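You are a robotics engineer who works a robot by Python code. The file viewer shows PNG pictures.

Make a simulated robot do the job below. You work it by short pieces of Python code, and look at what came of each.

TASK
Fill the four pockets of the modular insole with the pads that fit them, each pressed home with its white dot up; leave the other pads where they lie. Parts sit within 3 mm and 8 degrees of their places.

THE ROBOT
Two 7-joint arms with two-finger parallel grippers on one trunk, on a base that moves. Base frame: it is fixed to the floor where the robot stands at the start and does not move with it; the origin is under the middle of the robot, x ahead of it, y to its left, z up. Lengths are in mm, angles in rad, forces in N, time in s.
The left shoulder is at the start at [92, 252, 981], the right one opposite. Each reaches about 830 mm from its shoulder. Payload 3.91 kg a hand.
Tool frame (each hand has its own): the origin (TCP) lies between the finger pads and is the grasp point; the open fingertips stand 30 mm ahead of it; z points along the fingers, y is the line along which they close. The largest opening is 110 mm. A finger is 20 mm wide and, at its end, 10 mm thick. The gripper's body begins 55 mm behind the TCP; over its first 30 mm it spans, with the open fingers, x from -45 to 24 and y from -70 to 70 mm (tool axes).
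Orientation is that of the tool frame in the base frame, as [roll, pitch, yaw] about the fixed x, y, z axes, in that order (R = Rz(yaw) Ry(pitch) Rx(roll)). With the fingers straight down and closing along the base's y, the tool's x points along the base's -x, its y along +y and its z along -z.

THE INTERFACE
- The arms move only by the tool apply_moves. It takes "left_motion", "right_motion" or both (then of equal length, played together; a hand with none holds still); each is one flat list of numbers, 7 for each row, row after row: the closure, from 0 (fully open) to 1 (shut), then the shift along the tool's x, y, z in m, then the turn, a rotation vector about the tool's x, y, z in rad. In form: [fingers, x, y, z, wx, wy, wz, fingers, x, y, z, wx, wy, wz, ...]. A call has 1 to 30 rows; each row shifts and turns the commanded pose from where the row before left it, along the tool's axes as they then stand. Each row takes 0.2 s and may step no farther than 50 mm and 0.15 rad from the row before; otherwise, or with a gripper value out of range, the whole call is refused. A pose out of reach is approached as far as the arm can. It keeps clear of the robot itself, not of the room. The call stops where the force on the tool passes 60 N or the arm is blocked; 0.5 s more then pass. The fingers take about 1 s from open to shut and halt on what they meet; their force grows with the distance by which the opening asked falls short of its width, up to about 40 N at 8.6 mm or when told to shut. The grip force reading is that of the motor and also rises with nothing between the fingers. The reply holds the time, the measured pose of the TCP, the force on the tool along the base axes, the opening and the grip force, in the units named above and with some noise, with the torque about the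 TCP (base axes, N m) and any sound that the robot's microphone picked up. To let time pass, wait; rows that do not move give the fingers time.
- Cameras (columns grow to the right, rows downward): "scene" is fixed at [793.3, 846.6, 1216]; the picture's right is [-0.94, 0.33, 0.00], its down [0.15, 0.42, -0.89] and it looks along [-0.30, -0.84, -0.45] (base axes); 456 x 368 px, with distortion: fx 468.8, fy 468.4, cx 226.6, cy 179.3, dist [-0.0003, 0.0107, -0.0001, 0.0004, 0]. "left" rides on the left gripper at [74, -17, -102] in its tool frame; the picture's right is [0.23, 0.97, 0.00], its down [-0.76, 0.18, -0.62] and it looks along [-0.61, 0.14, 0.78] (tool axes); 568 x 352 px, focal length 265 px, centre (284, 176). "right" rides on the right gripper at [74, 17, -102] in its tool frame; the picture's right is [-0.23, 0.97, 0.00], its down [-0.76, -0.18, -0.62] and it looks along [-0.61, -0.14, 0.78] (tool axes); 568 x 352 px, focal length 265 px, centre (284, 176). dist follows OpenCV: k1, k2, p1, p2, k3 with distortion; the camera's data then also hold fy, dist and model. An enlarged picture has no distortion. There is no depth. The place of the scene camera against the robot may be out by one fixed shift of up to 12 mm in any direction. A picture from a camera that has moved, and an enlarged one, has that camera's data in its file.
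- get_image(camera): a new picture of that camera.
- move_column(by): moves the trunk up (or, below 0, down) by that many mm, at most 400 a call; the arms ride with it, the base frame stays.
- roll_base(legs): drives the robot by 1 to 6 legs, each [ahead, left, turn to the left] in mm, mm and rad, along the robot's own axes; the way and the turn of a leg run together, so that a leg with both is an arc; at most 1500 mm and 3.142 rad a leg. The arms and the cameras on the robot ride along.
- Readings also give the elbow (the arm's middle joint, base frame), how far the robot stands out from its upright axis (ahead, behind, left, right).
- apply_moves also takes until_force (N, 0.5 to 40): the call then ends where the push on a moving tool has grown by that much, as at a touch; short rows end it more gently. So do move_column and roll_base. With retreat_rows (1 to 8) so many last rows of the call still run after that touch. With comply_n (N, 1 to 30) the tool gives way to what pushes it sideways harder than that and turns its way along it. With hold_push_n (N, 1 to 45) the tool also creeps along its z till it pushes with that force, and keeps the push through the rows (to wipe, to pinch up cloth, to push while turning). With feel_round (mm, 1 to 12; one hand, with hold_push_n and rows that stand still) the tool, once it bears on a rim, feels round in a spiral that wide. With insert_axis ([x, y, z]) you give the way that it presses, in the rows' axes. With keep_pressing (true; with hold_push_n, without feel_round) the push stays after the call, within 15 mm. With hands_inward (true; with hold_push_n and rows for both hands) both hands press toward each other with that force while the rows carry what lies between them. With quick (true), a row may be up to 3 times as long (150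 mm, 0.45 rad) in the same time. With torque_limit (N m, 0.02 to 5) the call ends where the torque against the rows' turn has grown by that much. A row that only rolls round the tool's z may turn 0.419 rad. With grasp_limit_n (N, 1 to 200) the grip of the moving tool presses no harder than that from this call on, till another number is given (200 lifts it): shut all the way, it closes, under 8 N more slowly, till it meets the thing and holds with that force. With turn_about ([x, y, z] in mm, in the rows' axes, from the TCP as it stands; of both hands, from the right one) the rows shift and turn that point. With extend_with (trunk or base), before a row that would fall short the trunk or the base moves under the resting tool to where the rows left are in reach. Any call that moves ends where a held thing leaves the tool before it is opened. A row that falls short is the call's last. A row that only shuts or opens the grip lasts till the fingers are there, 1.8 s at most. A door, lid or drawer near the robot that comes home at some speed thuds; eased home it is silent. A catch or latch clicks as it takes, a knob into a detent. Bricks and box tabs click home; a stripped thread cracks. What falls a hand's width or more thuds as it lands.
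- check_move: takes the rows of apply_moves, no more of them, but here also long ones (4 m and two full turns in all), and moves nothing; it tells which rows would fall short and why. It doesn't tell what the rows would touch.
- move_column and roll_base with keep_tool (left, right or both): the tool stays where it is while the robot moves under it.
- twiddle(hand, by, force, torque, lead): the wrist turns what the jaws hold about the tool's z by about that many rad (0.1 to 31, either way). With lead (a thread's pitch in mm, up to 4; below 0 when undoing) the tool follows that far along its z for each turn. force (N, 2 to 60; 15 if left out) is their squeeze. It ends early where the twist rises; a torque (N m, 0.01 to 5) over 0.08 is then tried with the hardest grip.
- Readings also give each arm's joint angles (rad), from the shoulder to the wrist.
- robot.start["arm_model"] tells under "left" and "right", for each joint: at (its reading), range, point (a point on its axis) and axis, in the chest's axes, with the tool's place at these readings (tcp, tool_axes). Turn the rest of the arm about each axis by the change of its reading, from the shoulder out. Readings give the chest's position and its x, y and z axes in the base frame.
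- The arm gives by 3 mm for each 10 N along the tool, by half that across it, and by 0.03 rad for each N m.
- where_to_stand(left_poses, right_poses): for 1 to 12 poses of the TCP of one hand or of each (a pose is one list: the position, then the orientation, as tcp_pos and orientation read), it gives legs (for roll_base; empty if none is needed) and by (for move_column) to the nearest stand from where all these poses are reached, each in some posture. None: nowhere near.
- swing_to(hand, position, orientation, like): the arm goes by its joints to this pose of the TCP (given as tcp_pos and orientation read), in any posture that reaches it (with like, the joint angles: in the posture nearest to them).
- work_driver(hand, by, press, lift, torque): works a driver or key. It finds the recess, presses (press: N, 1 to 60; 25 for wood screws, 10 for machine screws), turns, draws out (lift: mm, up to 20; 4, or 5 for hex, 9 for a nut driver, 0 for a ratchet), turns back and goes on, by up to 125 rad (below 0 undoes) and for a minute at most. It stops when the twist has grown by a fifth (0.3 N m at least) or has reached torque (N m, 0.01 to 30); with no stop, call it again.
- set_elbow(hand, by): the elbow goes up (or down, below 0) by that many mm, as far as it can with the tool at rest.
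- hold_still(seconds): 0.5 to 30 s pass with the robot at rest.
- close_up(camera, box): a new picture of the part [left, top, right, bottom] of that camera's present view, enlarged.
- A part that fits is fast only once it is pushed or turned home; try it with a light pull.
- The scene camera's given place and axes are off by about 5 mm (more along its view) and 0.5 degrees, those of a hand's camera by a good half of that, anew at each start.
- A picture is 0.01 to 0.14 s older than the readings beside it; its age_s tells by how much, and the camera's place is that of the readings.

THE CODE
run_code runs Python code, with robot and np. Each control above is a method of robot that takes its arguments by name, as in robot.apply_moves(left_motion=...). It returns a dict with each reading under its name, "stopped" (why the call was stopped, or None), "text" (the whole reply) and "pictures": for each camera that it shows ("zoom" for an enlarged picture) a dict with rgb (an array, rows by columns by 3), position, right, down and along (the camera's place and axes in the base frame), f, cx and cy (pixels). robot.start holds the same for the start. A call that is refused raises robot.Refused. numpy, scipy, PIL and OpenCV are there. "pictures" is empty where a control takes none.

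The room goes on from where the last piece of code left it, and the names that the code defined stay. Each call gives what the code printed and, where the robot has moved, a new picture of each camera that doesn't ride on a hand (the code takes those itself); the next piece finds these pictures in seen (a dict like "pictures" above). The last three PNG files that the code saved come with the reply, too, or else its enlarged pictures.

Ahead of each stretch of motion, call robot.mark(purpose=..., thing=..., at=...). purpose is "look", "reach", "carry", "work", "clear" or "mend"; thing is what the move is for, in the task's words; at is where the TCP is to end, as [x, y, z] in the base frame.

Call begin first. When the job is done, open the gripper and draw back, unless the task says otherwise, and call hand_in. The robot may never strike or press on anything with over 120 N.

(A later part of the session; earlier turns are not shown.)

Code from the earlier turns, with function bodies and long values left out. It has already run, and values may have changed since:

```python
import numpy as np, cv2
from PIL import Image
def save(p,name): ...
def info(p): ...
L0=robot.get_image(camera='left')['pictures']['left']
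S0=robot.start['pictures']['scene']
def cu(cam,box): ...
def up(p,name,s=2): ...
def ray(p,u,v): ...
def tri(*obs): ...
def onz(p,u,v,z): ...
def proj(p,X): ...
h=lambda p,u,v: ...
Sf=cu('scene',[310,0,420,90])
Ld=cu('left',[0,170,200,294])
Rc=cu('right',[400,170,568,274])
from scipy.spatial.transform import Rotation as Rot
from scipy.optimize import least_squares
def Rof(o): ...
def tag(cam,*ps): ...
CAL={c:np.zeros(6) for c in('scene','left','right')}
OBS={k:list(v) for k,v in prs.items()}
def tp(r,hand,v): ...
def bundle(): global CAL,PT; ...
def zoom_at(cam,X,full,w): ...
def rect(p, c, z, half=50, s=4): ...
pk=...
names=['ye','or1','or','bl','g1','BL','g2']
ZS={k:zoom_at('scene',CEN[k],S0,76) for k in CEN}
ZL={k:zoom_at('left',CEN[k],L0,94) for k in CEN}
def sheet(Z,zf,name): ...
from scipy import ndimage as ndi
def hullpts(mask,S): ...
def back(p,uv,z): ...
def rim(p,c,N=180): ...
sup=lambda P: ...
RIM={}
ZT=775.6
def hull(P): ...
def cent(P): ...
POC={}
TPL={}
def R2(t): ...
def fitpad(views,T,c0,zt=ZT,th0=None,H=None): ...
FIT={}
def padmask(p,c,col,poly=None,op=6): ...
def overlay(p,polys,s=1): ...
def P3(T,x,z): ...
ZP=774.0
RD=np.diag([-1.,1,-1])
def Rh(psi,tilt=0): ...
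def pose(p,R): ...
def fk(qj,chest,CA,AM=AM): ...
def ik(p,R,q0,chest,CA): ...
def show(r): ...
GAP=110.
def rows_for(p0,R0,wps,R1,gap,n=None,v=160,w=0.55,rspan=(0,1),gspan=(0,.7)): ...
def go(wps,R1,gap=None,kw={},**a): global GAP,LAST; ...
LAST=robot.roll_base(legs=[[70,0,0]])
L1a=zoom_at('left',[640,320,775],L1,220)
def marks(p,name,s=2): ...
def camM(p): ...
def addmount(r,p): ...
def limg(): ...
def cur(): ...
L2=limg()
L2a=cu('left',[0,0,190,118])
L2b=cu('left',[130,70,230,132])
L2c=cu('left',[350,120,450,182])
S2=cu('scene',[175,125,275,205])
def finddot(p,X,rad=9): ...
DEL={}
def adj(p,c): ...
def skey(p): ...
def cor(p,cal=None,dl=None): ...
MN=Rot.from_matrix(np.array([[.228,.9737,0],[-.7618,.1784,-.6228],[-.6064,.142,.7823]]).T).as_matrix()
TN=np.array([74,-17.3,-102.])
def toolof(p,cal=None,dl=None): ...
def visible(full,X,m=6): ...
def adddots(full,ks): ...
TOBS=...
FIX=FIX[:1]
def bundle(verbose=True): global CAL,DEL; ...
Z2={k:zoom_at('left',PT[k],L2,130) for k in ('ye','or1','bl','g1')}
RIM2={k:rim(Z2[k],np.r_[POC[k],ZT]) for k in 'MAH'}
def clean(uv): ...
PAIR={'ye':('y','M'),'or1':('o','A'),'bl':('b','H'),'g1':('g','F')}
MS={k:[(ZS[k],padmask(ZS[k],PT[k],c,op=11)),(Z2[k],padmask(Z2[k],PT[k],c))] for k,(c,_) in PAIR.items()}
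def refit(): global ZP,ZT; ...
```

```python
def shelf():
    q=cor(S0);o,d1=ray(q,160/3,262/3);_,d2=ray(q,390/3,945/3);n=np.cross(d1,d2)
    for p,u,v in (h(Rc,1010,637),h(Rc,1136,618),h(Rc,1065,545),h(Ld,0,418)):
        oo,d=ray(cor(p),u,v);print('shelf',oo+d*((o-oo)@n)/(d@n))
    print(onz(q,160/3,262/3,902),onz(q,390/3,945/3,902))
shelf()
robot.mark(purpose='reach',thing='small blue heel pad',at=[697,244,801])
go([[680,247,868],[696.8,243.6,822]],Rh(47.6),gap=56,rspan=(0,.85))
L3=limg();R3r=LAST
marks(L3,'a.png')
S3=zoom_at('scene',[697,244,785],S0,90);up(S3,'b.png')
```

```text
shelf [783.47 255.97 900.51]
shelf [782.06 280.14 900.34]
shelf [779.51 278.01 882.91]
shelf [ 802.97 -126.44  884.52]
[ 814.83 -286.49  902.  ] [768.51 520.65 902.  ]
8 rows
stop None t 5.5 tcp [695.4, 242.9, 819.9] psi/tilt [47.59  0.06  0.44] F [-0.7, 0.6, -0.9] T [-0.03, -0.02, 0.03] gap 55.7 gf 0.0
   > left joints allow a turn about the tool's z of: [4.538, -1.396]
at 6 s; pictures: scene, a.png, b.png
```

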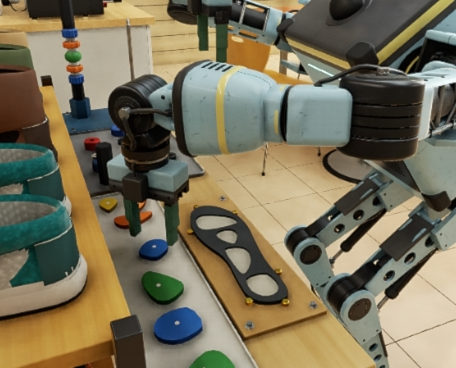

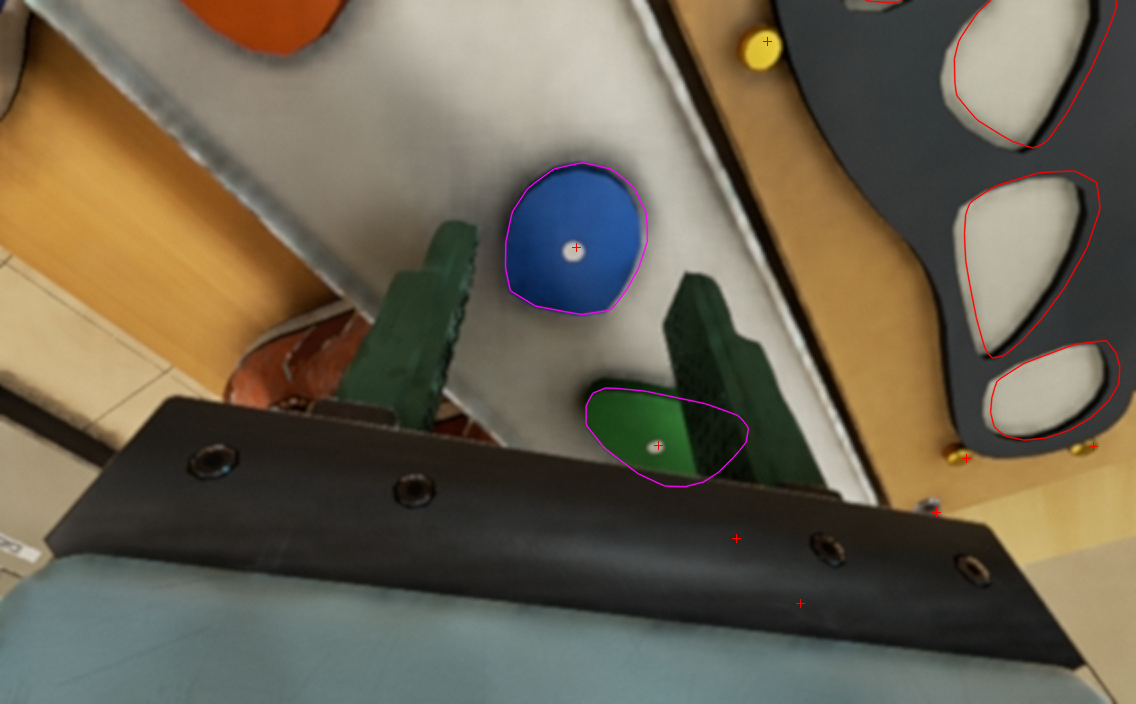

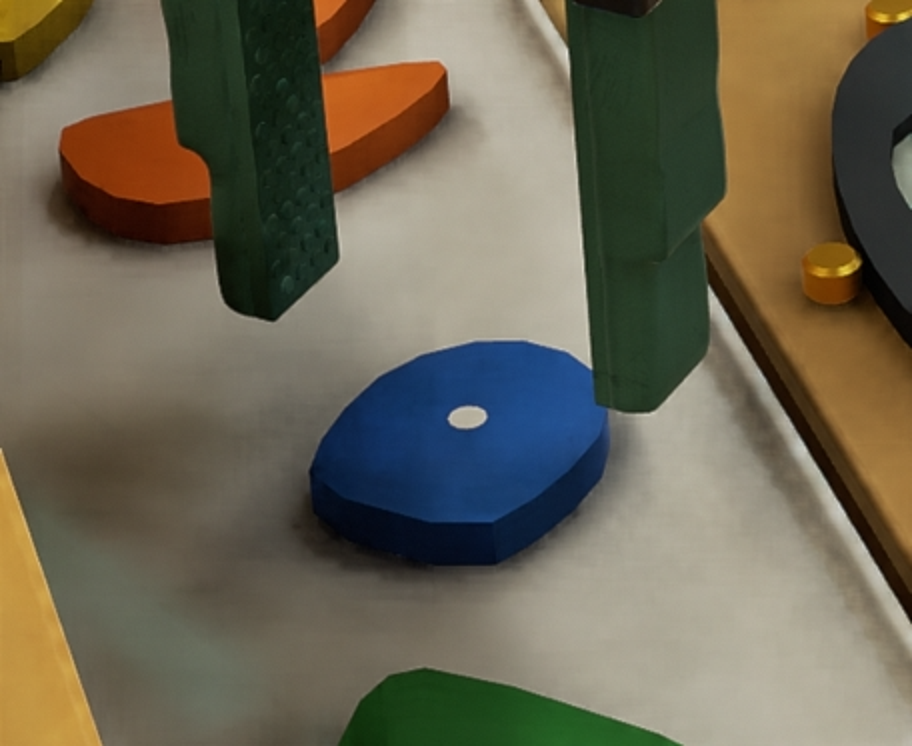

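```python
def mosaic(S=3):
    full=limg();W,H=568*S,240*S;out=np.zeros((H,W,3),np.uint8)
    m=dict(full);m['f']=full['f']*S;m['cx']=full['cx']*S;m['cy']=full['cy']*S
    yy,xx=np.mgrid[:H,:W].astype(np.float32)+.5
    for t in (0,116):
        for l in (0,184,368):
            p=cu('left',[l,t,l+200,t+124]);u=(xx-m['cx'])/m['f']*p['f']+p['cx']-.5;v=(yy-m['cy'])/m['f']*p['f']+p['cy']-.5
            ok=(u>-.6)&(u<567.6)&(v>-.6)&(v<351.6)
            out[ok]=cv2.remap(np.asarray(p['rgb']).astype(np.uint8),u.astype(np.float32),v.astype(np.float32),cv2.INTER_LINEAR,borderMode=cv2.BORDER_REPLICATE)[ok]
    m['rgb']=out;return m
def samples(T,step=2.5,off=0.):
    T=np.asarray(T);A=np.sum(T[:,0]*np.roll(T[:,1],-1)-T[:,1]*np.roll(T[:,0],-1))
    if A<0: T=T[::-1]
    C=np.vstack([T,T[:1]]);s=np.r_[0,np.cumsum(np.linalg.norm(np.diff(C,axis=0),axis=1))]
    f=lambda u:np.stack([np.interp(u%s[-1],s,C[:,i]) for i in (0,1)],1)
    u=np.arange(0,s[-1],step);P=f(u);t=f(u+1)-f(u-1);t/=np.linalg.norm(t,axis=1)[:,None];N=np.c_[t[:,1],-t[:,0]]
    return P+off*N,N
OFFP=-0.12;OFFD=-0.62;DEP=3.5
def pocket_edges(k,cp):
    P,N=samples(TPL[k],off=OFFP);P=P+POC[k];near=np.sum((cp[:2]-P)*N,1)>0
    return np.c_[P,np.full(len(P),ZT)],np.c_[N,0*N[:,0]],np.where(near,'near','far')
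def pad_edges(k,Pw,Rw,cp):
    # pad frame: origin at centroid of top edge, axes as in its pocket
    P,N=samples(TPL[PAIR[k][1]],off=OFFD);X=np.c_[P,0*P[:,0]]@Rw.T+Pw;Nw=np.c_[N,0*N[:,0]]@Rw.T
    near=np.sum((cp-X)*Nw,1)>0;X=X-np.outer(near*8.,Rw[:,2]);return X,Nw,np.array([PAIR[k][0]]*len(X))
def fingermask(p,P,R,gap,grow=3):
    m=np.zeros(p['rgb'].shape[:2],np.uint8);q=cor(p)
    bx=[((-10,10),(s*gap/2,s*(gap/2+10)),(0,30)) for s in(1,-1)]+[((-11,11),(s*gap/2,s*(gap/2+18)),(-55,5)) for s in(1,-1)]+[((-24,24),(-58,58),(-80,-55))]
    for b in bx:
        C=np.array([[x,y,z] for x in b[0] for y in b[1] for z in b[2]])@R.T+P
        cv2.fillConvexPoly(m,cv2.convexHull(np.clip(proj(q,C),-2e4,2e4).astype(np.int32)),1)
    return ndi.binary_dilation(m,iterations=grow)
def feat(a,kind):
    R,G,B=a[...,0],a[...,1],a[...,2]
    if kind=='near': return a.mean(-1)/100
    if kind=='far': return -np.minimum(a.mean(-1),75)/40
    if kind=='b': return np.clip((B-R)/(B+15),-.1,.6)/.6
    if kind=='g': return np.clip((G-R)/(G+15),0,.45)/.45
    if kind=='o': return np.clip((R-G)/(R+15),0.1,.55)/.45
    if kind=='y': return np.clip((G-B)/(G+12),0.2,.75)/.55
def search(p,X,N,K,rad,mask=None):
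    q=cor(p);uv=proj(q,X);T=np.cross([0,0,1.],N);t=proj(q,X+T*.5)-uv;t/=np.linalg.norm(t,axis=1)[:,None];n=np.c_[t[:,1],-t[:,0]];n*=np.sign(np.sum(n*(proj(q,X+N*.5)-uv),1))[:,None]
    a=np.asarray(p['rgb']).astype(np.float32);H,W=a.shape[:2];s=np.arange(-rad-3,rad+3.1,.5);out=np.zeros_like(uv);ok=np.zeros(len(uv),bool)
    L=(uv[:,None,:]+s[None,:,None]*n[:,None,:]-.5).astype(np.float32);C=cv2.remap(a,L[...,0],L[...,1],cv2.INTER_LINEAR)
    for i in range(len(uv)):
        if L[i].min()<0 or L[i,:,0].max()>W-1 or L[i,:,1].max()>H-1 or (X[i]-q['position'])@q['along']<30: continue
        if mask is not None and mask[int(uv[i,1]),int(uv[i,0])]: continue
        f=feat(C[i],K[i]);g=-ndi.gaussian_filter1d(f,2,order=1);g[:5]=0;g[-5:]=0;j=np.argmax(g)
        if j<5 or f[j-5]-f[j+5 if j+5<len(f) else -1]<.45: continue
        w=np.linalg.norm(ndi.gaussian_filter1d(C[i],1,axis=0,order=1),axis=1)[j-4:j+5]**2
        out[i]=uv[i]+n[i]*(s[j-4:j+5]@w/w.sum());ok[i]=True
    return out,n,ok
EMPTY=set('FMAH');LYING=set(PAIR)
def Rz(t): return Rot.from_euler('z',t).as_matrix()
PADW={k:(np.r_[FIT[k][:2],ZP],Rz(FIT[k][2])) for k in PAIR}
def resect(m,gap,read=None,extra=None,dots=()):
    key=skey(m);DEL[key]=np.zeros(6)
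    for rad in (30,12,5,4):
        cp=cor(m)['position'];E=[pocket_edges(k,cp) for k in EMPTY]+[pad_edges(k,*PADW[k],cp) for k in LYING]
        X,N,K=[np.concatenate(z) for z in zip(*E)];mask=fingermask(m,*toolof(m),gap,int(rad)+3)
        if extra is not None: mask|=extra
        uv,n,ok=search(m,X,N,K,rad,mask)
        if rad>20: ok&=K!='far'
        D=[]
        for k in dots:
            c=finddot(m,PT[k])
            if c and not mask[int(c[1]),int(c[0])]: D.append((PT[k],np.array(c)))
        def res(x):
            q=cor(m,None,{key:x});r=[np.sum((proj(q,X[ok])-uv[ok])*n[ok],1)/1.0]+[(proj(q,a)-b)/.4 for a,b in D]+[x/np.array([1.5]*3+[.001]*3)]
            return np.concatenate(r)
        s=least_squares(res,DEL[key],loss='soft_l1',x_scale=[1,1,1,.003,.003,.003]);DEL[key]=s.x
    e=s.fun[:ok.sum()];P,R=toolof(m)
    print('resect n',ok.sum(),len(D),'med %.2f'%np.median(np.abs(e)),{str(k):round(float(np.median(e[K[ok]==k])),2) for k in set(K[ok])},'d',s.x[:3],np.degrees(s.x[3:]),'\n tool',P,ypr(R))
    m['dbg']=uv[ok];return P,R
def ypr(R): return Rot.from_matrix(R@RD).as_euler('ZYX',degrees=True)
def ring(k,Pw,Rw,dz=0):
    P,_=samples(TPL[PAIR[k][1]],1,OFFD);return np.c_[P,0*P[:,0]+dz]@Rw.T+Pw
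def draw(m,name,tool=None,gap=None,extra=[],s=1):
    pl=[(P3(TPL[k],[*POC[k],0],ZT),(255,0,0)) for k in EMPTY]+[(ring(k,*PADW[k]),(255,0,255)) for k in LYING]+extra
    if tool is not None:
        for sg in (1,-1): pl.append((np.array([[10,sg*gap/2,0],[10,sg*gap/2,30],[-10,sg*gap/2,30],[-10,sg*gap/2,0]])@tool[1].T+tool[0],(255,255,0)))
    q=cor(m);pl=[x for x in pl if ((x[0]-q['position'])@q['along']).min()>20]
    im=overlay(m,pl,s)
    for u,v in m.get('dbg',[]): cv2.circle(im,(int(u*s),int(v*s)),1,(0,255,255),-1)
    Image.fromarray(im).save(name)
M3=mosaic();T3=resect(M3,56,dots=['bl','g1']);draw(M3,'a.png',T3,55.8);draw(S3,'b.png',T3,55.8,s=2)
```

```text
resect n 247 2 med 0.32 {'near': -0.07, 'b': -0.33, 'g': 0.52, 'far': -0.01} d [ 1.24 -0.66 -2.65] [ 0.06 -0.1  -0.06] 
 tool [695.6  243.   823.67] [47.56  0.04  0.22]
at 6 s; pictures: a.png, b.png
```

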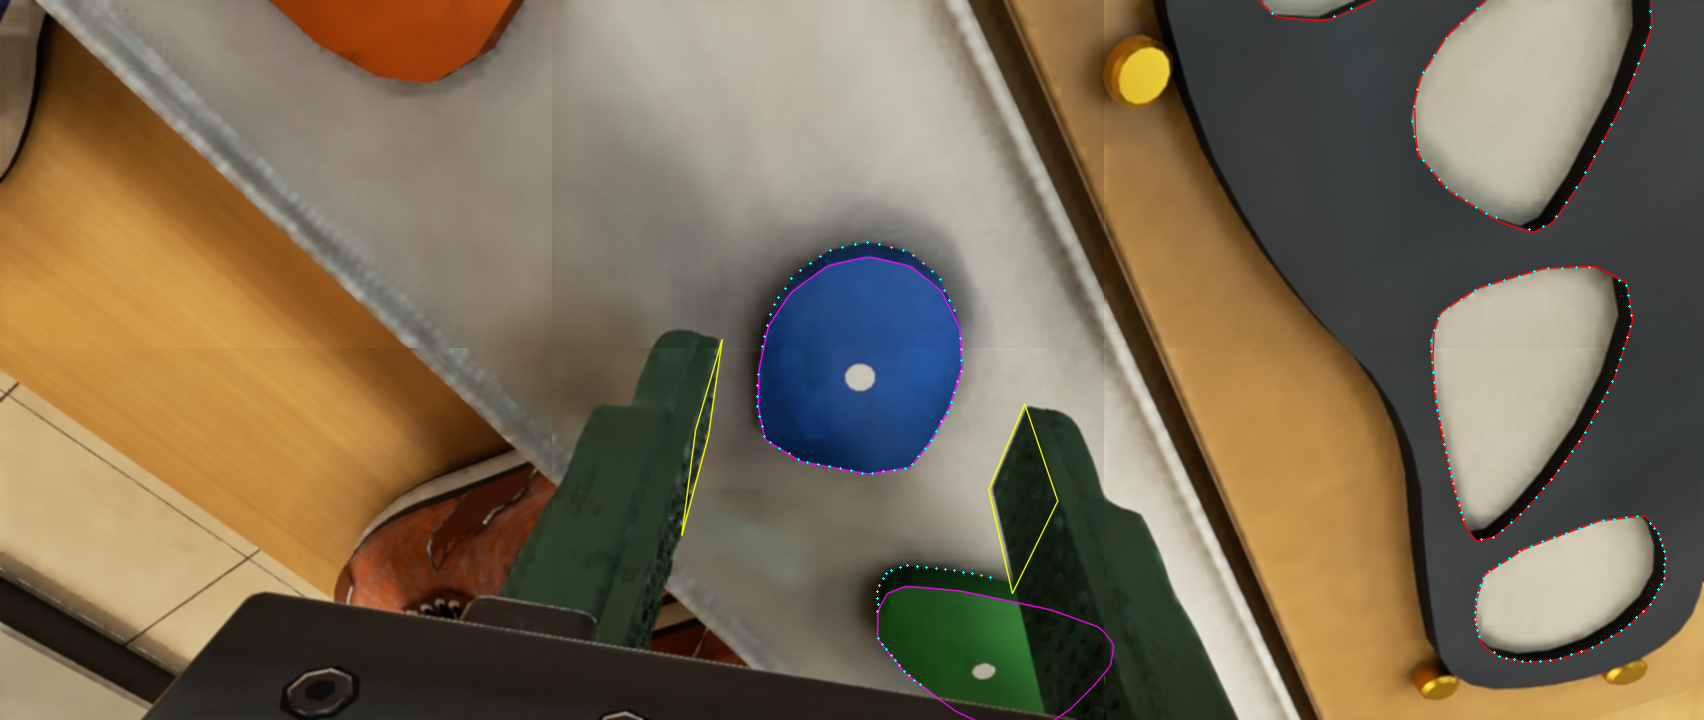

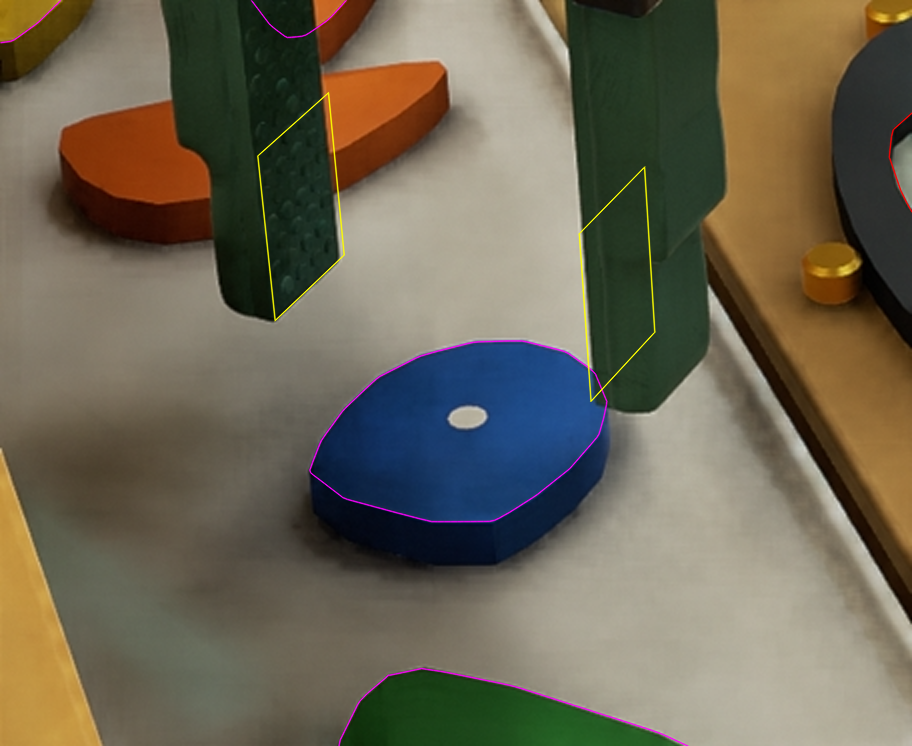

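```python
cp=cor(M3)['position']
for k in 'MAH':
    X,N,K=pocket_edges(k,cp);v=cp[:2]-X[:,:2];v/=np.linalg.norm(v,axis=1)[:,None];sel=np.sum(v*N[:,:2],1)<-.5;X=X[sel];N=N[sel]
    uv,n,ok=search(M3,X-[0,0,3.5],N,['near']*len(X),5)
    s=least_squares(lambda d:np.sum((proj(cor(M3),X[ok]-[0,0,d[0]])-uv[ok])*n[ok],1),[3.5],loss='soft_l1');print(k,ok.sum(),s.x)
```

```text
M 15 [3.54]
A 27 [3.41]
H 17 [3.45]
at 6 s; pictures: none, as the robot has not moved
```

```python
def go(T,wps,R1,gap=None,kw={},tail=[],**a):
    global LAST,GAP
    gap=GAP if gap is None else gap
    rows=rows_for(T[0],T[1],wps,R1,gap,**a)
    LAST=robot.apply_moves(left_motion=[float(x) for x in rows.ravel()]+list(tail),**kw);GAP=gap;print(len(rows),'rows');show(LAST);return (np.array(wps[-1],float),R1)
robot.mark(purpose='reach',thing='small blue heel pad',at=[696.8,243.6,801])
go(T3,[[696.8,243.6,801.1]],Rh(47.6),n=5)
M4=mosaic();T4=resect(M4,56,dots=['bl']);draw(M4,'a.png',T4,56.5)
S4=zoom_at('scene',[697,244,780],S0,76);draw(S4,'b.png',T4,56.5,s=2)
```

```text
5 rows
stop None t 7.0 tcp [698.2, 243.5, 799.0] psi/tilt [47.53 -0.11 -0.15] F [0.2, -0.4, -0.3] T [-0.04, 0.01, 0.01] gap 55.7 gf 0.1
   > left joints allow a turn about the tool's z of: [4.538, -1.396]
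resect n 178 1 med 0.40 {'near': -0.1, 'b': -0.31, 'g': 0.39, 'far': -0.19} d [ 0.47  1.31 -2.46] [ 0.11 -0.01 -0.12] 
 tool [696.76 243.98 801.54] [47.52 -0.08 -0.33]
at 7 s; pictures: scene, a.png, b.png
```

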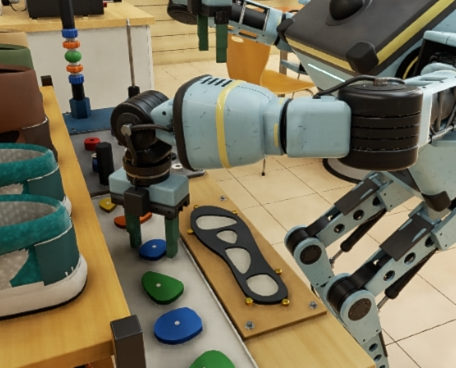

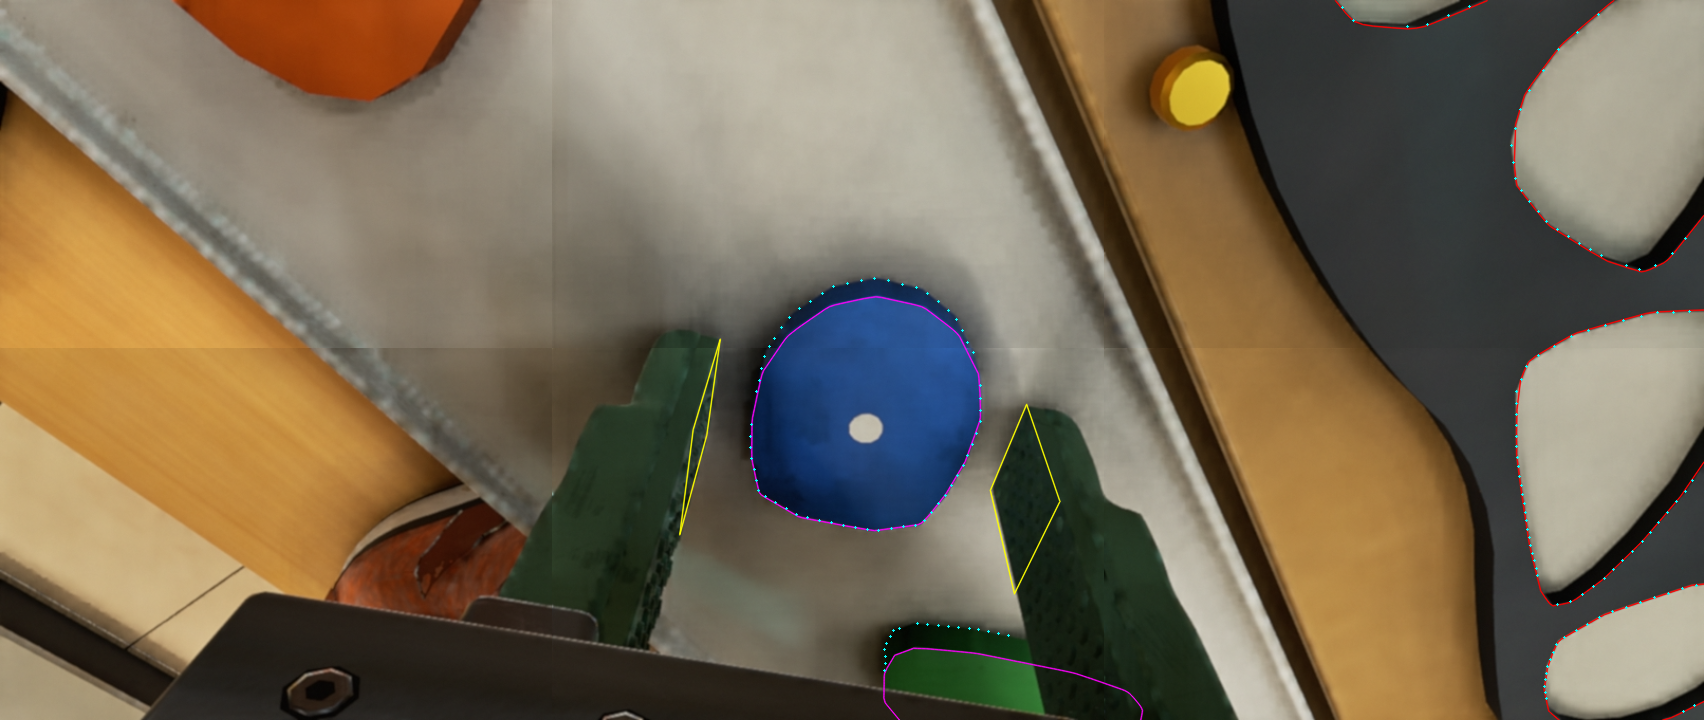

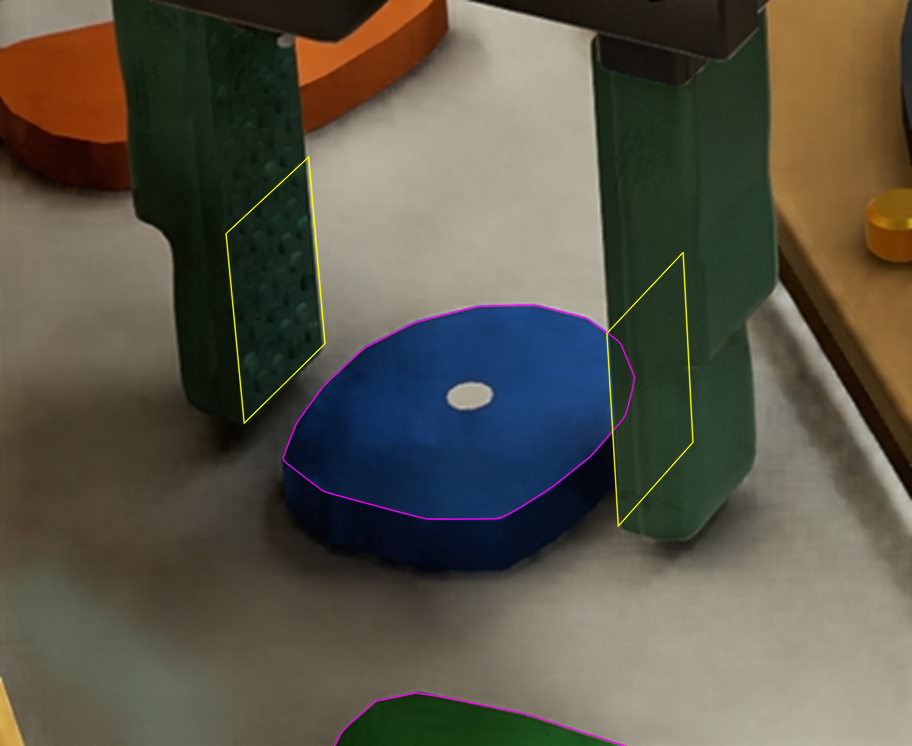

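```python
def grip(dz=0.,f=30,d=(0,0)):
    global LAST,GAP
    LAST=robot.apply_moves(left_motion=[1,d[0]/1000,d[1]/1000,dz/1000,0,0,0, 1,0,0,0,0,0,0],grasp_limit_n=f);GAP=0.;show(LAST)
def fitheld(k,views,T,gap,P0,R0,dot=True,rads=(14,6,4),sig=(5,5,2,.05,.05,.3)):
    x=np.zeros(6);ps=lambda x:(P0+x[:3],Rot.from_rotvec(x[3:]).as_matrix()@R0)
    for rad in rads:
        data=[]
        for p in views:
            q=cor(p);Pw,Rw=ps(x);X,N,K=pad_edges(k,Pw,Rw,q['position']);mask=fingermask(p,*T,gap,5) if T is not None else None
            uv,n,ok=search(p,X,N,K,rad,mask);c=finddot(p,Pw+Rw@DOT[k]) if dot else None
            if c and mask is not None and mask[int(c[1]),int(c[0])]: c=None
            data.append((q,(X[ok]-Pw)@Rw,uv[ok],n[ok],c));p['dbg']=uv[ok]
        def res(x):
            Pw,Rw=ps(x);r=[]
            for q,Y,uv,n,c in data:
                r.append(np.sum((proj(q,Y@Rw.T+Pw)-uv)*n,1))
                if c: r.append((proj(q,Pw+Rw@DOT[k])-c)/.7)
            return np.concatenate(r+[x/sig])
        s=least_squares(res,x,loss='soft_l1',x_scale=[1,1,1,.03,.03,.03]);x=s.x
    Pw,Rw=ps(x);print('pad',k,Pw,Rot.from_matrix(Rw).as_euler('ZYX',degrees=True),'n',[(len(d[1]),d[4] is not None) for d in data],'med %.2f'%np.median(np.abs(s.fun)))
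    if T is not None: print('  in tool',T[1].T@(Pw-T[0]),Rot.from_matrix(RD@T[1].T@Rw).as_euler('ZYX',degrees=True))
    return Pw,Rw
DOT={k:PADW[k][1].T@(PT[k]-PADW[k][0]) for k in PAIR}
grip(.5)
LYING.discard('bl')
M5=mosaic();T5=resect(M5,41);S5=zoom_at('scene',[697,244,780],S0,76)
B5=fitheld('bl',[M5,S5],T5,40,*PADW['bl'])
draw(M5,'a.png',T5,LAST['left_finger_gap'],[(ring('bl',*B5),(255,0,255))]);draw(S5,'b.png',T5,LAST['left_finger_gap'],[(ring('bl',*B5),(255,0,255))],s=2)
```

```text
stop None t 8.0 tcp [698.3, 243.9, 799.0] psi/tilt [47.53 -0.11 -0.15] F [-0.3, 0.1, 0.3] T [0.02, 0.01, 0.0] gap 39.7 gf 27.5
   > left joints allow a turn about the tool's z of: [4.538, -1.396]
resect n 110 0 med 0.35 {'near': 0.02, 'g': 0.15, 'far': -0.29} d [ 0.7   0.92 -2.44] [ 0.02 -0.06 -0.04] 
 tool [696.72 244.31 801.42] [47.41 -0.17 -0.3 ]
pad bl [696.15 243.4  774.79] [134.24  -0.     0.43] n [(42, True), (28, True)] med 0.34
  in tool [ 1.14 -0.05 26.62] [86.82 -0.29  0.63]
at 8 s; pictures: scene, a.png, b.png
```

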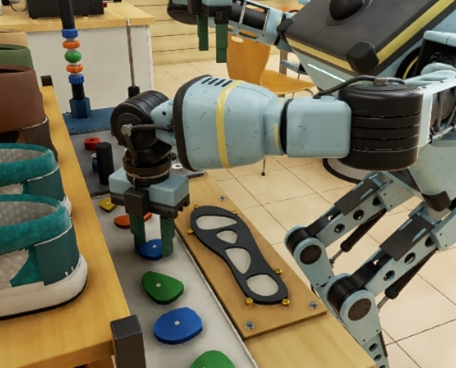

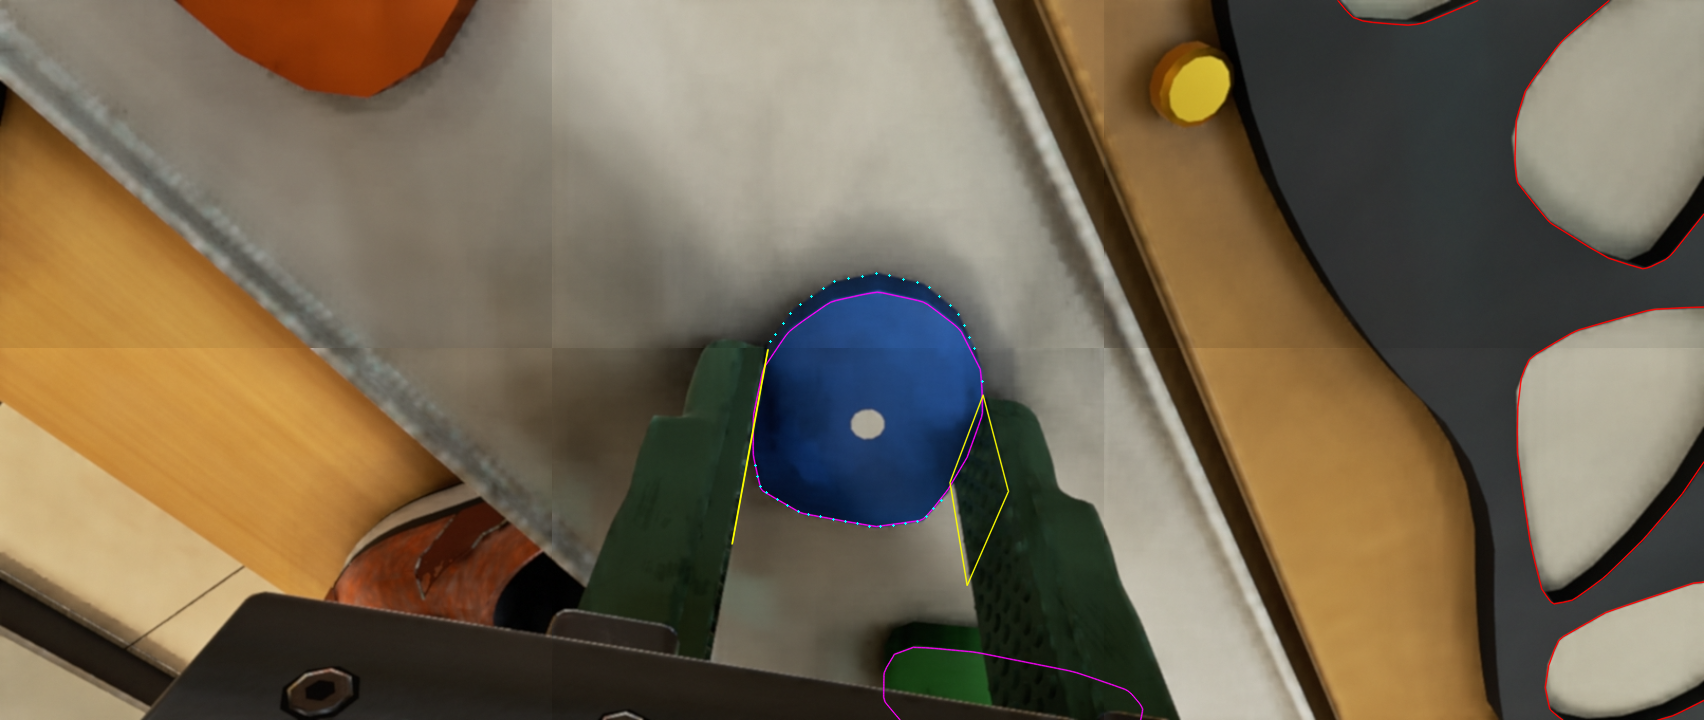

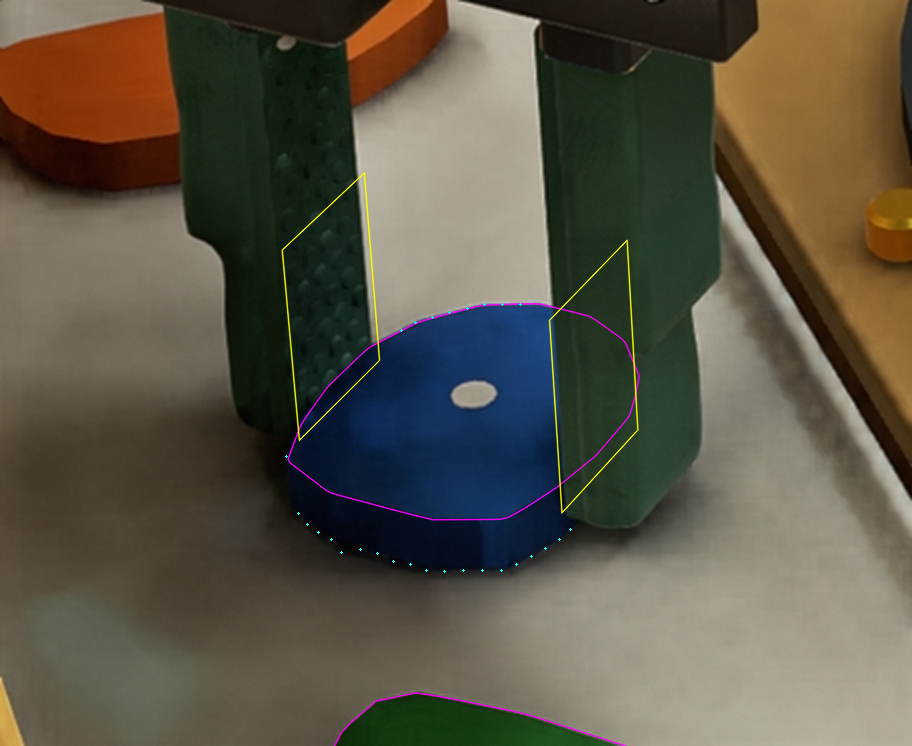

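```python
def intool(T,B): return T[1].T@(B[0]-T[0]),T[1].T@B[1]
def toolfor(k,G,dz=0,level=None):
    R=G[1].T
    if level is not None: R=Rh(ypr(R)[0],level)
    return np.r_[POC[PAIR[k][1]],ZT-DEP+8+dz]-R@G[0],R
G=intool(T5,B5);P,R=toolfor('bl',G,11,0);print(P,ypr(R))
robot.mark(purpose='carry',thing='small blue heel pad',at=[float(v) for v in toolfor('bl',G,0,0)[0]])
go(T5,[T5[0]+[-2,2,22],[640,310,850],P+[3,-3,18],P],R,rspan=(.05,.95),w=.65)
def held(k,G,Xs,dots=()):
    m=mosaic();T=toolof(m);B=(T[0]+T[1]@G[0],T[1]@G[1]);g=LAST['left_finger_gap']
    ex=np.zeros(m['rgb'].shape[:2],np.uint8);cv2.fillConvexPoly(ex,cv2.convexHull(proj(cor(m),np.vstack([ring(k,*B),ring(k,*B,-8)])).astype(np.int32)),1);ex=ndi.binary_dilation(ex,iterations=12)
    T=resect(m,g,extra=ex,dots=dots);s=zoom_at('scene',Xs,S0,80)
    B=fitheld(k,[m,s],T,g,T[0]+T[1]@G[0],T[1]@G[1])
    e=[(ring(k,*B),(255,0,255))];draw(m,'a.png',T,g,e);draw(s,'b.png',T,g,e,s=2)
    print('  off pocket',B[0]-np.r_[POC[PAIR[k][1]],ZT-DEP+8]);return m,s,T,B
M6,S6,T6,B6=held('bl',G,[*POC['H'],785])
```

```text
[570.54 382.53 819.02] [-86.82   0.     0.  ]
20 rows
stop None t 12.4 tcp [572.3, 382.4, 816.1] psi/tilt [-86.67   0.29  -0.15] F [-0.2, 1.3, 0.7] T [0.02, 0.01, 0.04] gap 39.7 gf 27.2
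   > left joints allow a turn about the tool's z of: [2.094, -3.84]
resect n 87 0 med 0.30 {'near': -0.13, 'g': 0.34, 'far': -0.02} d [ 0.45  1.29 -2.15] [-0.    0.02 -0.17] 
 tool [571.19 381.75 819.44] [-86.63   0.28  -0.25]
pad bl [570.99 383.03 792.58] [-0.23 -0.33 -0.43] n [(42, True), (33, True)] med 0.68
  in tool [ 1.15 -0.01 26.87] [86.41 -0.6  -0.69]
  off pocket [ 0.57 -0.64 11.18]
at 12 s; pictures: scene, a.png, b.png
```

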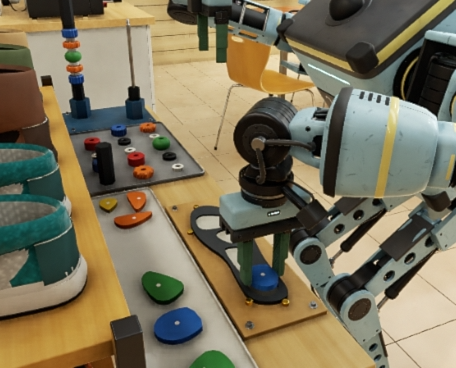

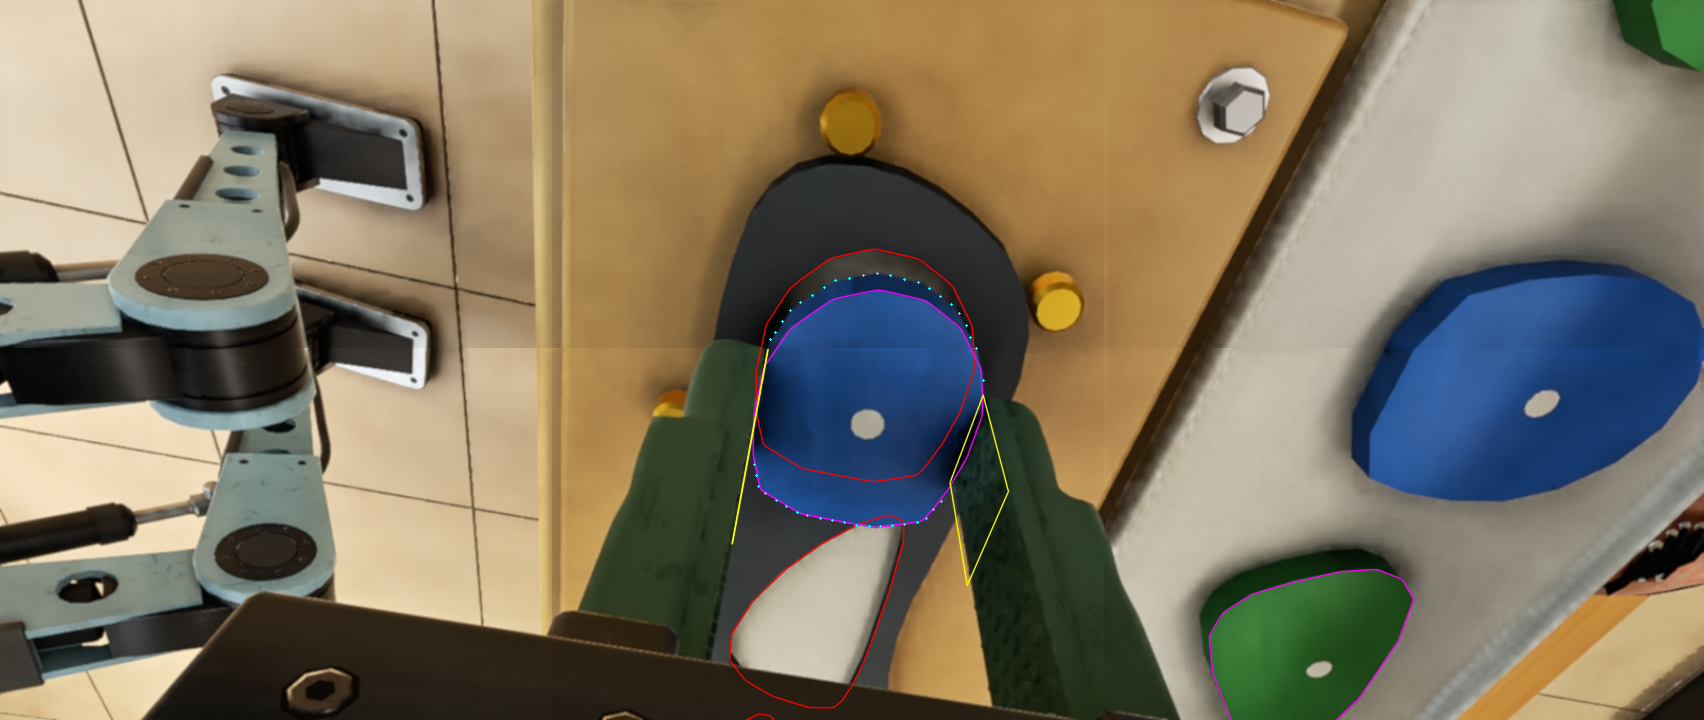

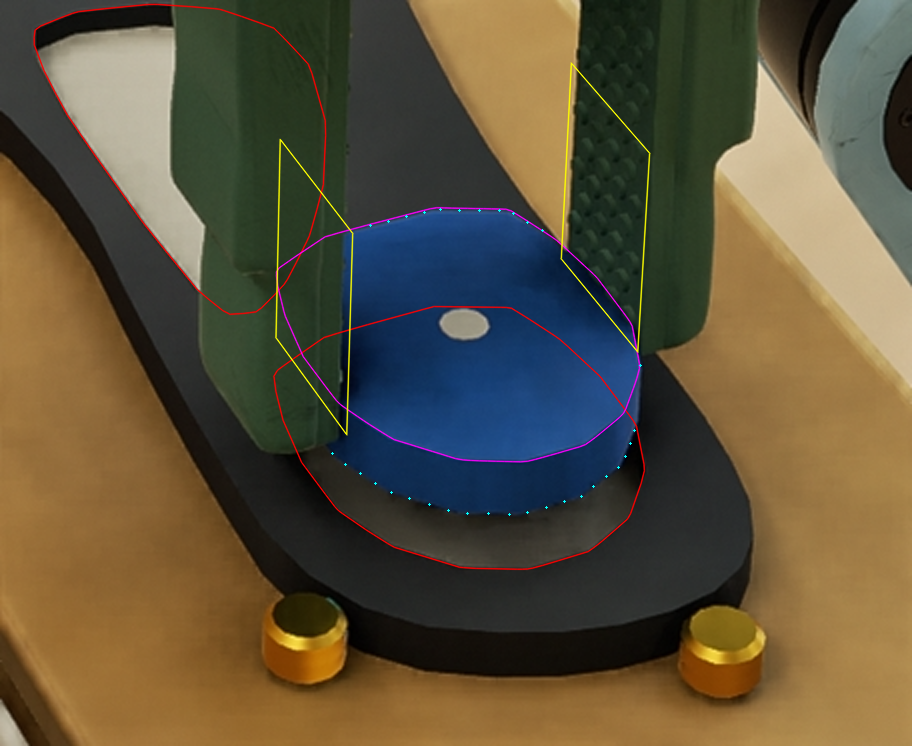

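```python
def lower(k,T,B,over=1.5,f=5):
    tgt=np.r_[POC[PAIR[k][1]],ZT-DEP+8];yaw=Rot.from_matrix(B[1]).as_euler('ZYX')[0];Rr=Rz(-yaw)
    P=tgt+Rr@(T[0]-B[0]);hh=T[0][2]-P[2]
    return go(T,[P+[0,0,max(hh-5,min(hh-.5,5.))],P-[0,0,over]],Rr@T[1],n=7,rspan=(0,.4),kw=dict(until_force=f))
lower('bl',T6,B6)
G=intool(T6,B6)
M7,S7,T7,B7=held('bl',G,[*POC['H'],780])
```

```text
7 rows
stop None t 14.0 tcp [568.7, 382.7, 806.3] psi/tilt [-86.67   0.23  -0.15] F [0.3, 0.3, 4.2] T [-0.01, 0.07, 0.02] gap 39.7 gf 27.6
   > left joints allow a turn about the tool's z of: [2.094, -3.84]
   > heard: snap
resect n 83 0 med 0.34 {'near': -0.02, 'g': 0.36, 'far': 0.09} d [-0.21  1.39 -1.24] [-0.02  0.   -0.01] 
 tool [570.52 381.9  808.34] [-86.71   0.2   -0.1 ]
pad bl [570.21 383.32 783.53] [-0.08 -0.68  3.24] n [(42, True), (31, True)] med 0.34
  in tool [ 1.35 -0.18 24.82] [86.63 -0.8   3.04]
  off pocket [-0.21 -0.35  2.13]
at 14 s; pictures: scene, a.png, b.png
```

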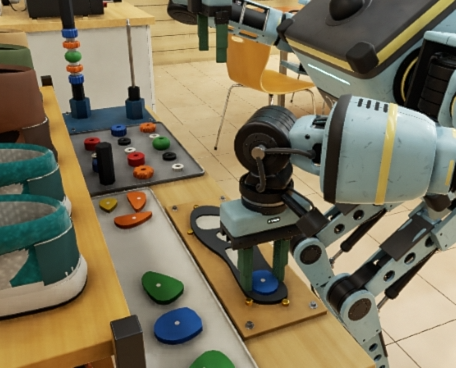

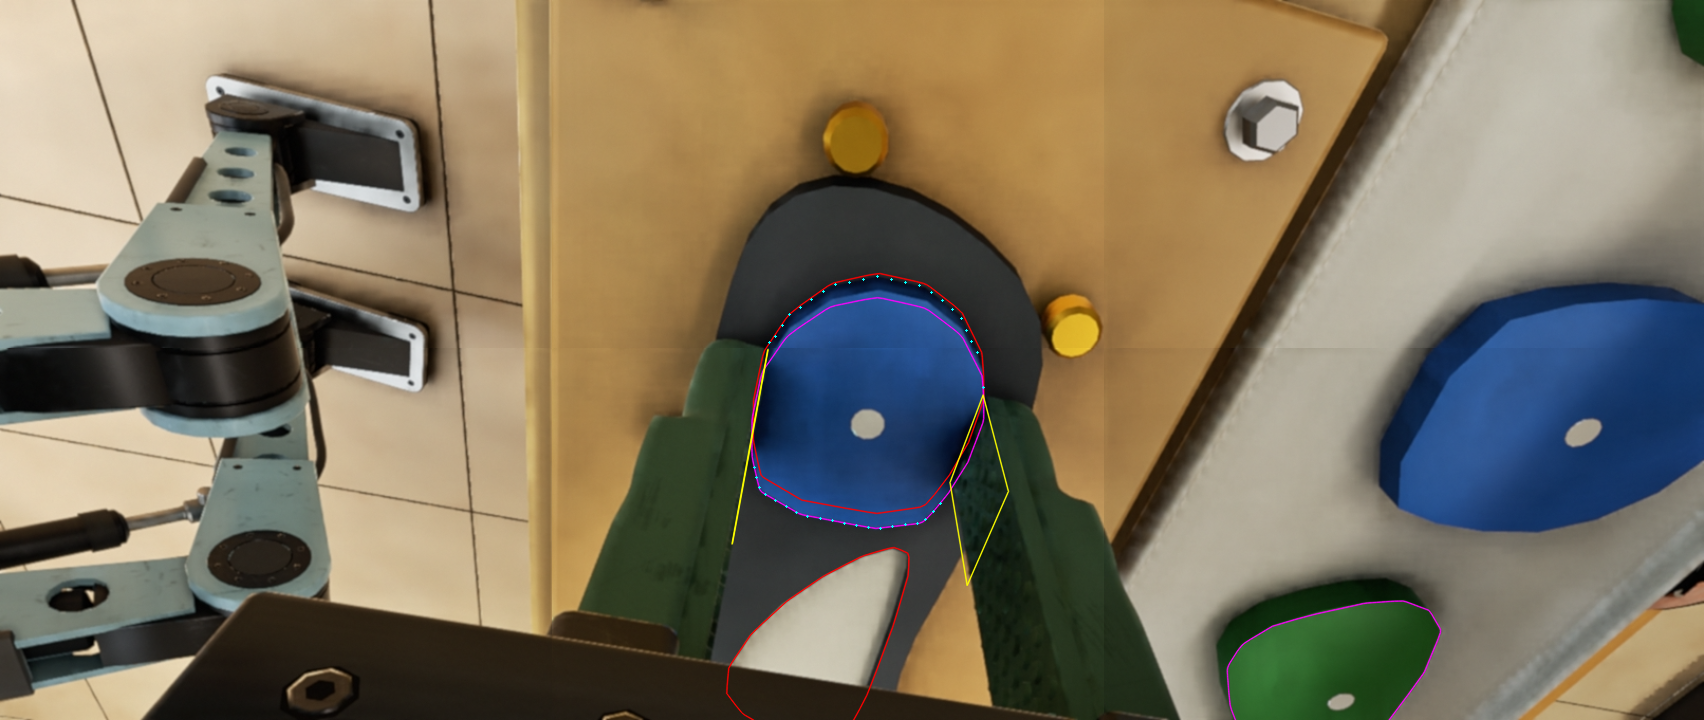

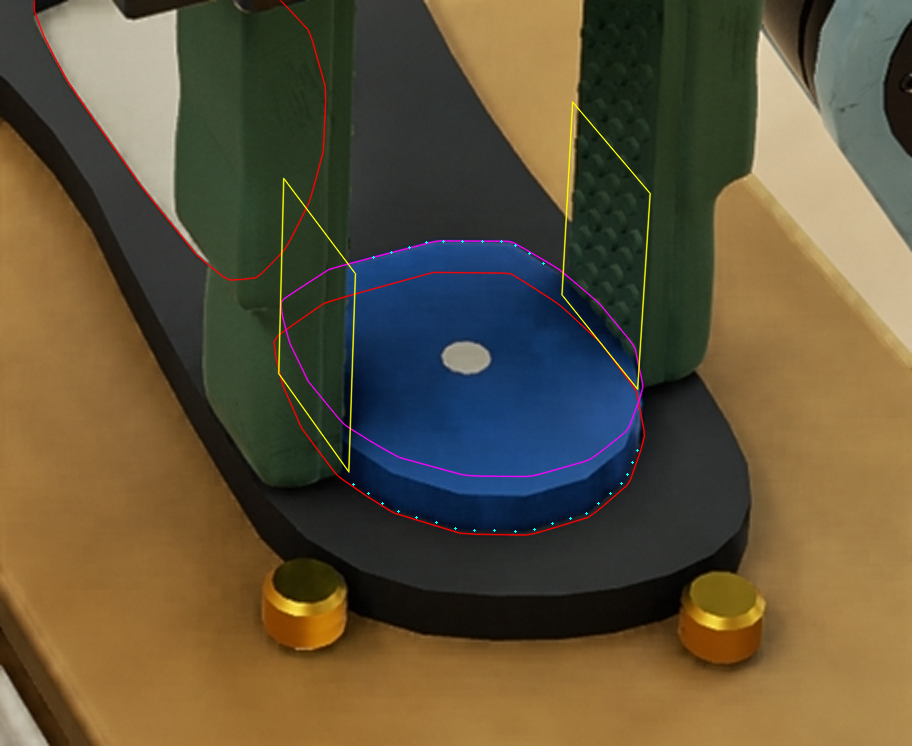

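```python
def vert(dz,R,n=2,still=2,**kw):
    global LAST
    c=1-GAP/110;d=R.T@np.array([0,0,dz/n/1000])
    LAST=robot.apply_moves(left_motion=[c,*map(float,d),0,0,0]*n+[c,0,0,0,0,0,0]*still,**kw);show(LAST);return LAST
robot.mark(purpose='work',thing='small blue heel pad',at=[570.5,382,808])
vert(-3.5,T7[1],2,0)
vert(5.6,T7[1],3,2)
```

```text
stop None t 14.6 tcp [568.6, 382.4, 806.3] psi/tilt [-86.67   0.29  -0.15] F [-1.1, 1.2, 11.0] T [-0.01, 0.17, -0.01] gap 39.7 gf 27.3
   > left joints allow a turn about the tool's z of: [2.094, -3.84]
stop None t 15.7 tcp [568.9, 382.0, 806.5] psi/tilt [-86.67   0.34  -0.09] F [0.2, 0.8, -0.4] T [0.03, -0.03, -0.02] gap 39.7 gf 27.6
   > left joints allow a turn about the tool's z of: [2.094, -3.84]
at 16 s; pictures: scene
```

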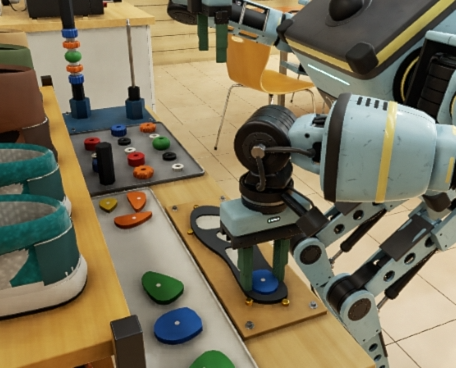

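```python
vert(1.2,T7[1],1,3)
M8,S8,T8,B8=held('bl',G,[*POC['H'],780])
```

```text
stop None t 16.6 tcp [571.4, 383.7, 807.0] psi/tilt [-86.78   0.34  -0.09] F [0.4, 0.5, -0.6] T [0.08, 0.03, -0.03] gap 39.7 gf 27.5
   > left joints allow a turn about the tool's z of: [2.094, -3.84]
resect n 87 0 med 0.40 {'near': 0.07, 'g': -0.23, 'far': -0.56} d [-0.36  0.56 -2.49] [-0.03  0.02  0.41] 
 tool [570.47 382.68 809.78] [-87.05   0.47   0.22]
pad bl [570.38 384.36 785.45] [-0.15  0.15  3.98] n [(42, True), (31, True)] med 0.57
  in tool [ 1.48 -0.1  24.35] [86.9   0.35  3.49]
  off pocket [-0.05  0.69  4.05]
at 17 s; pictures: scene, a.png, b.png
```

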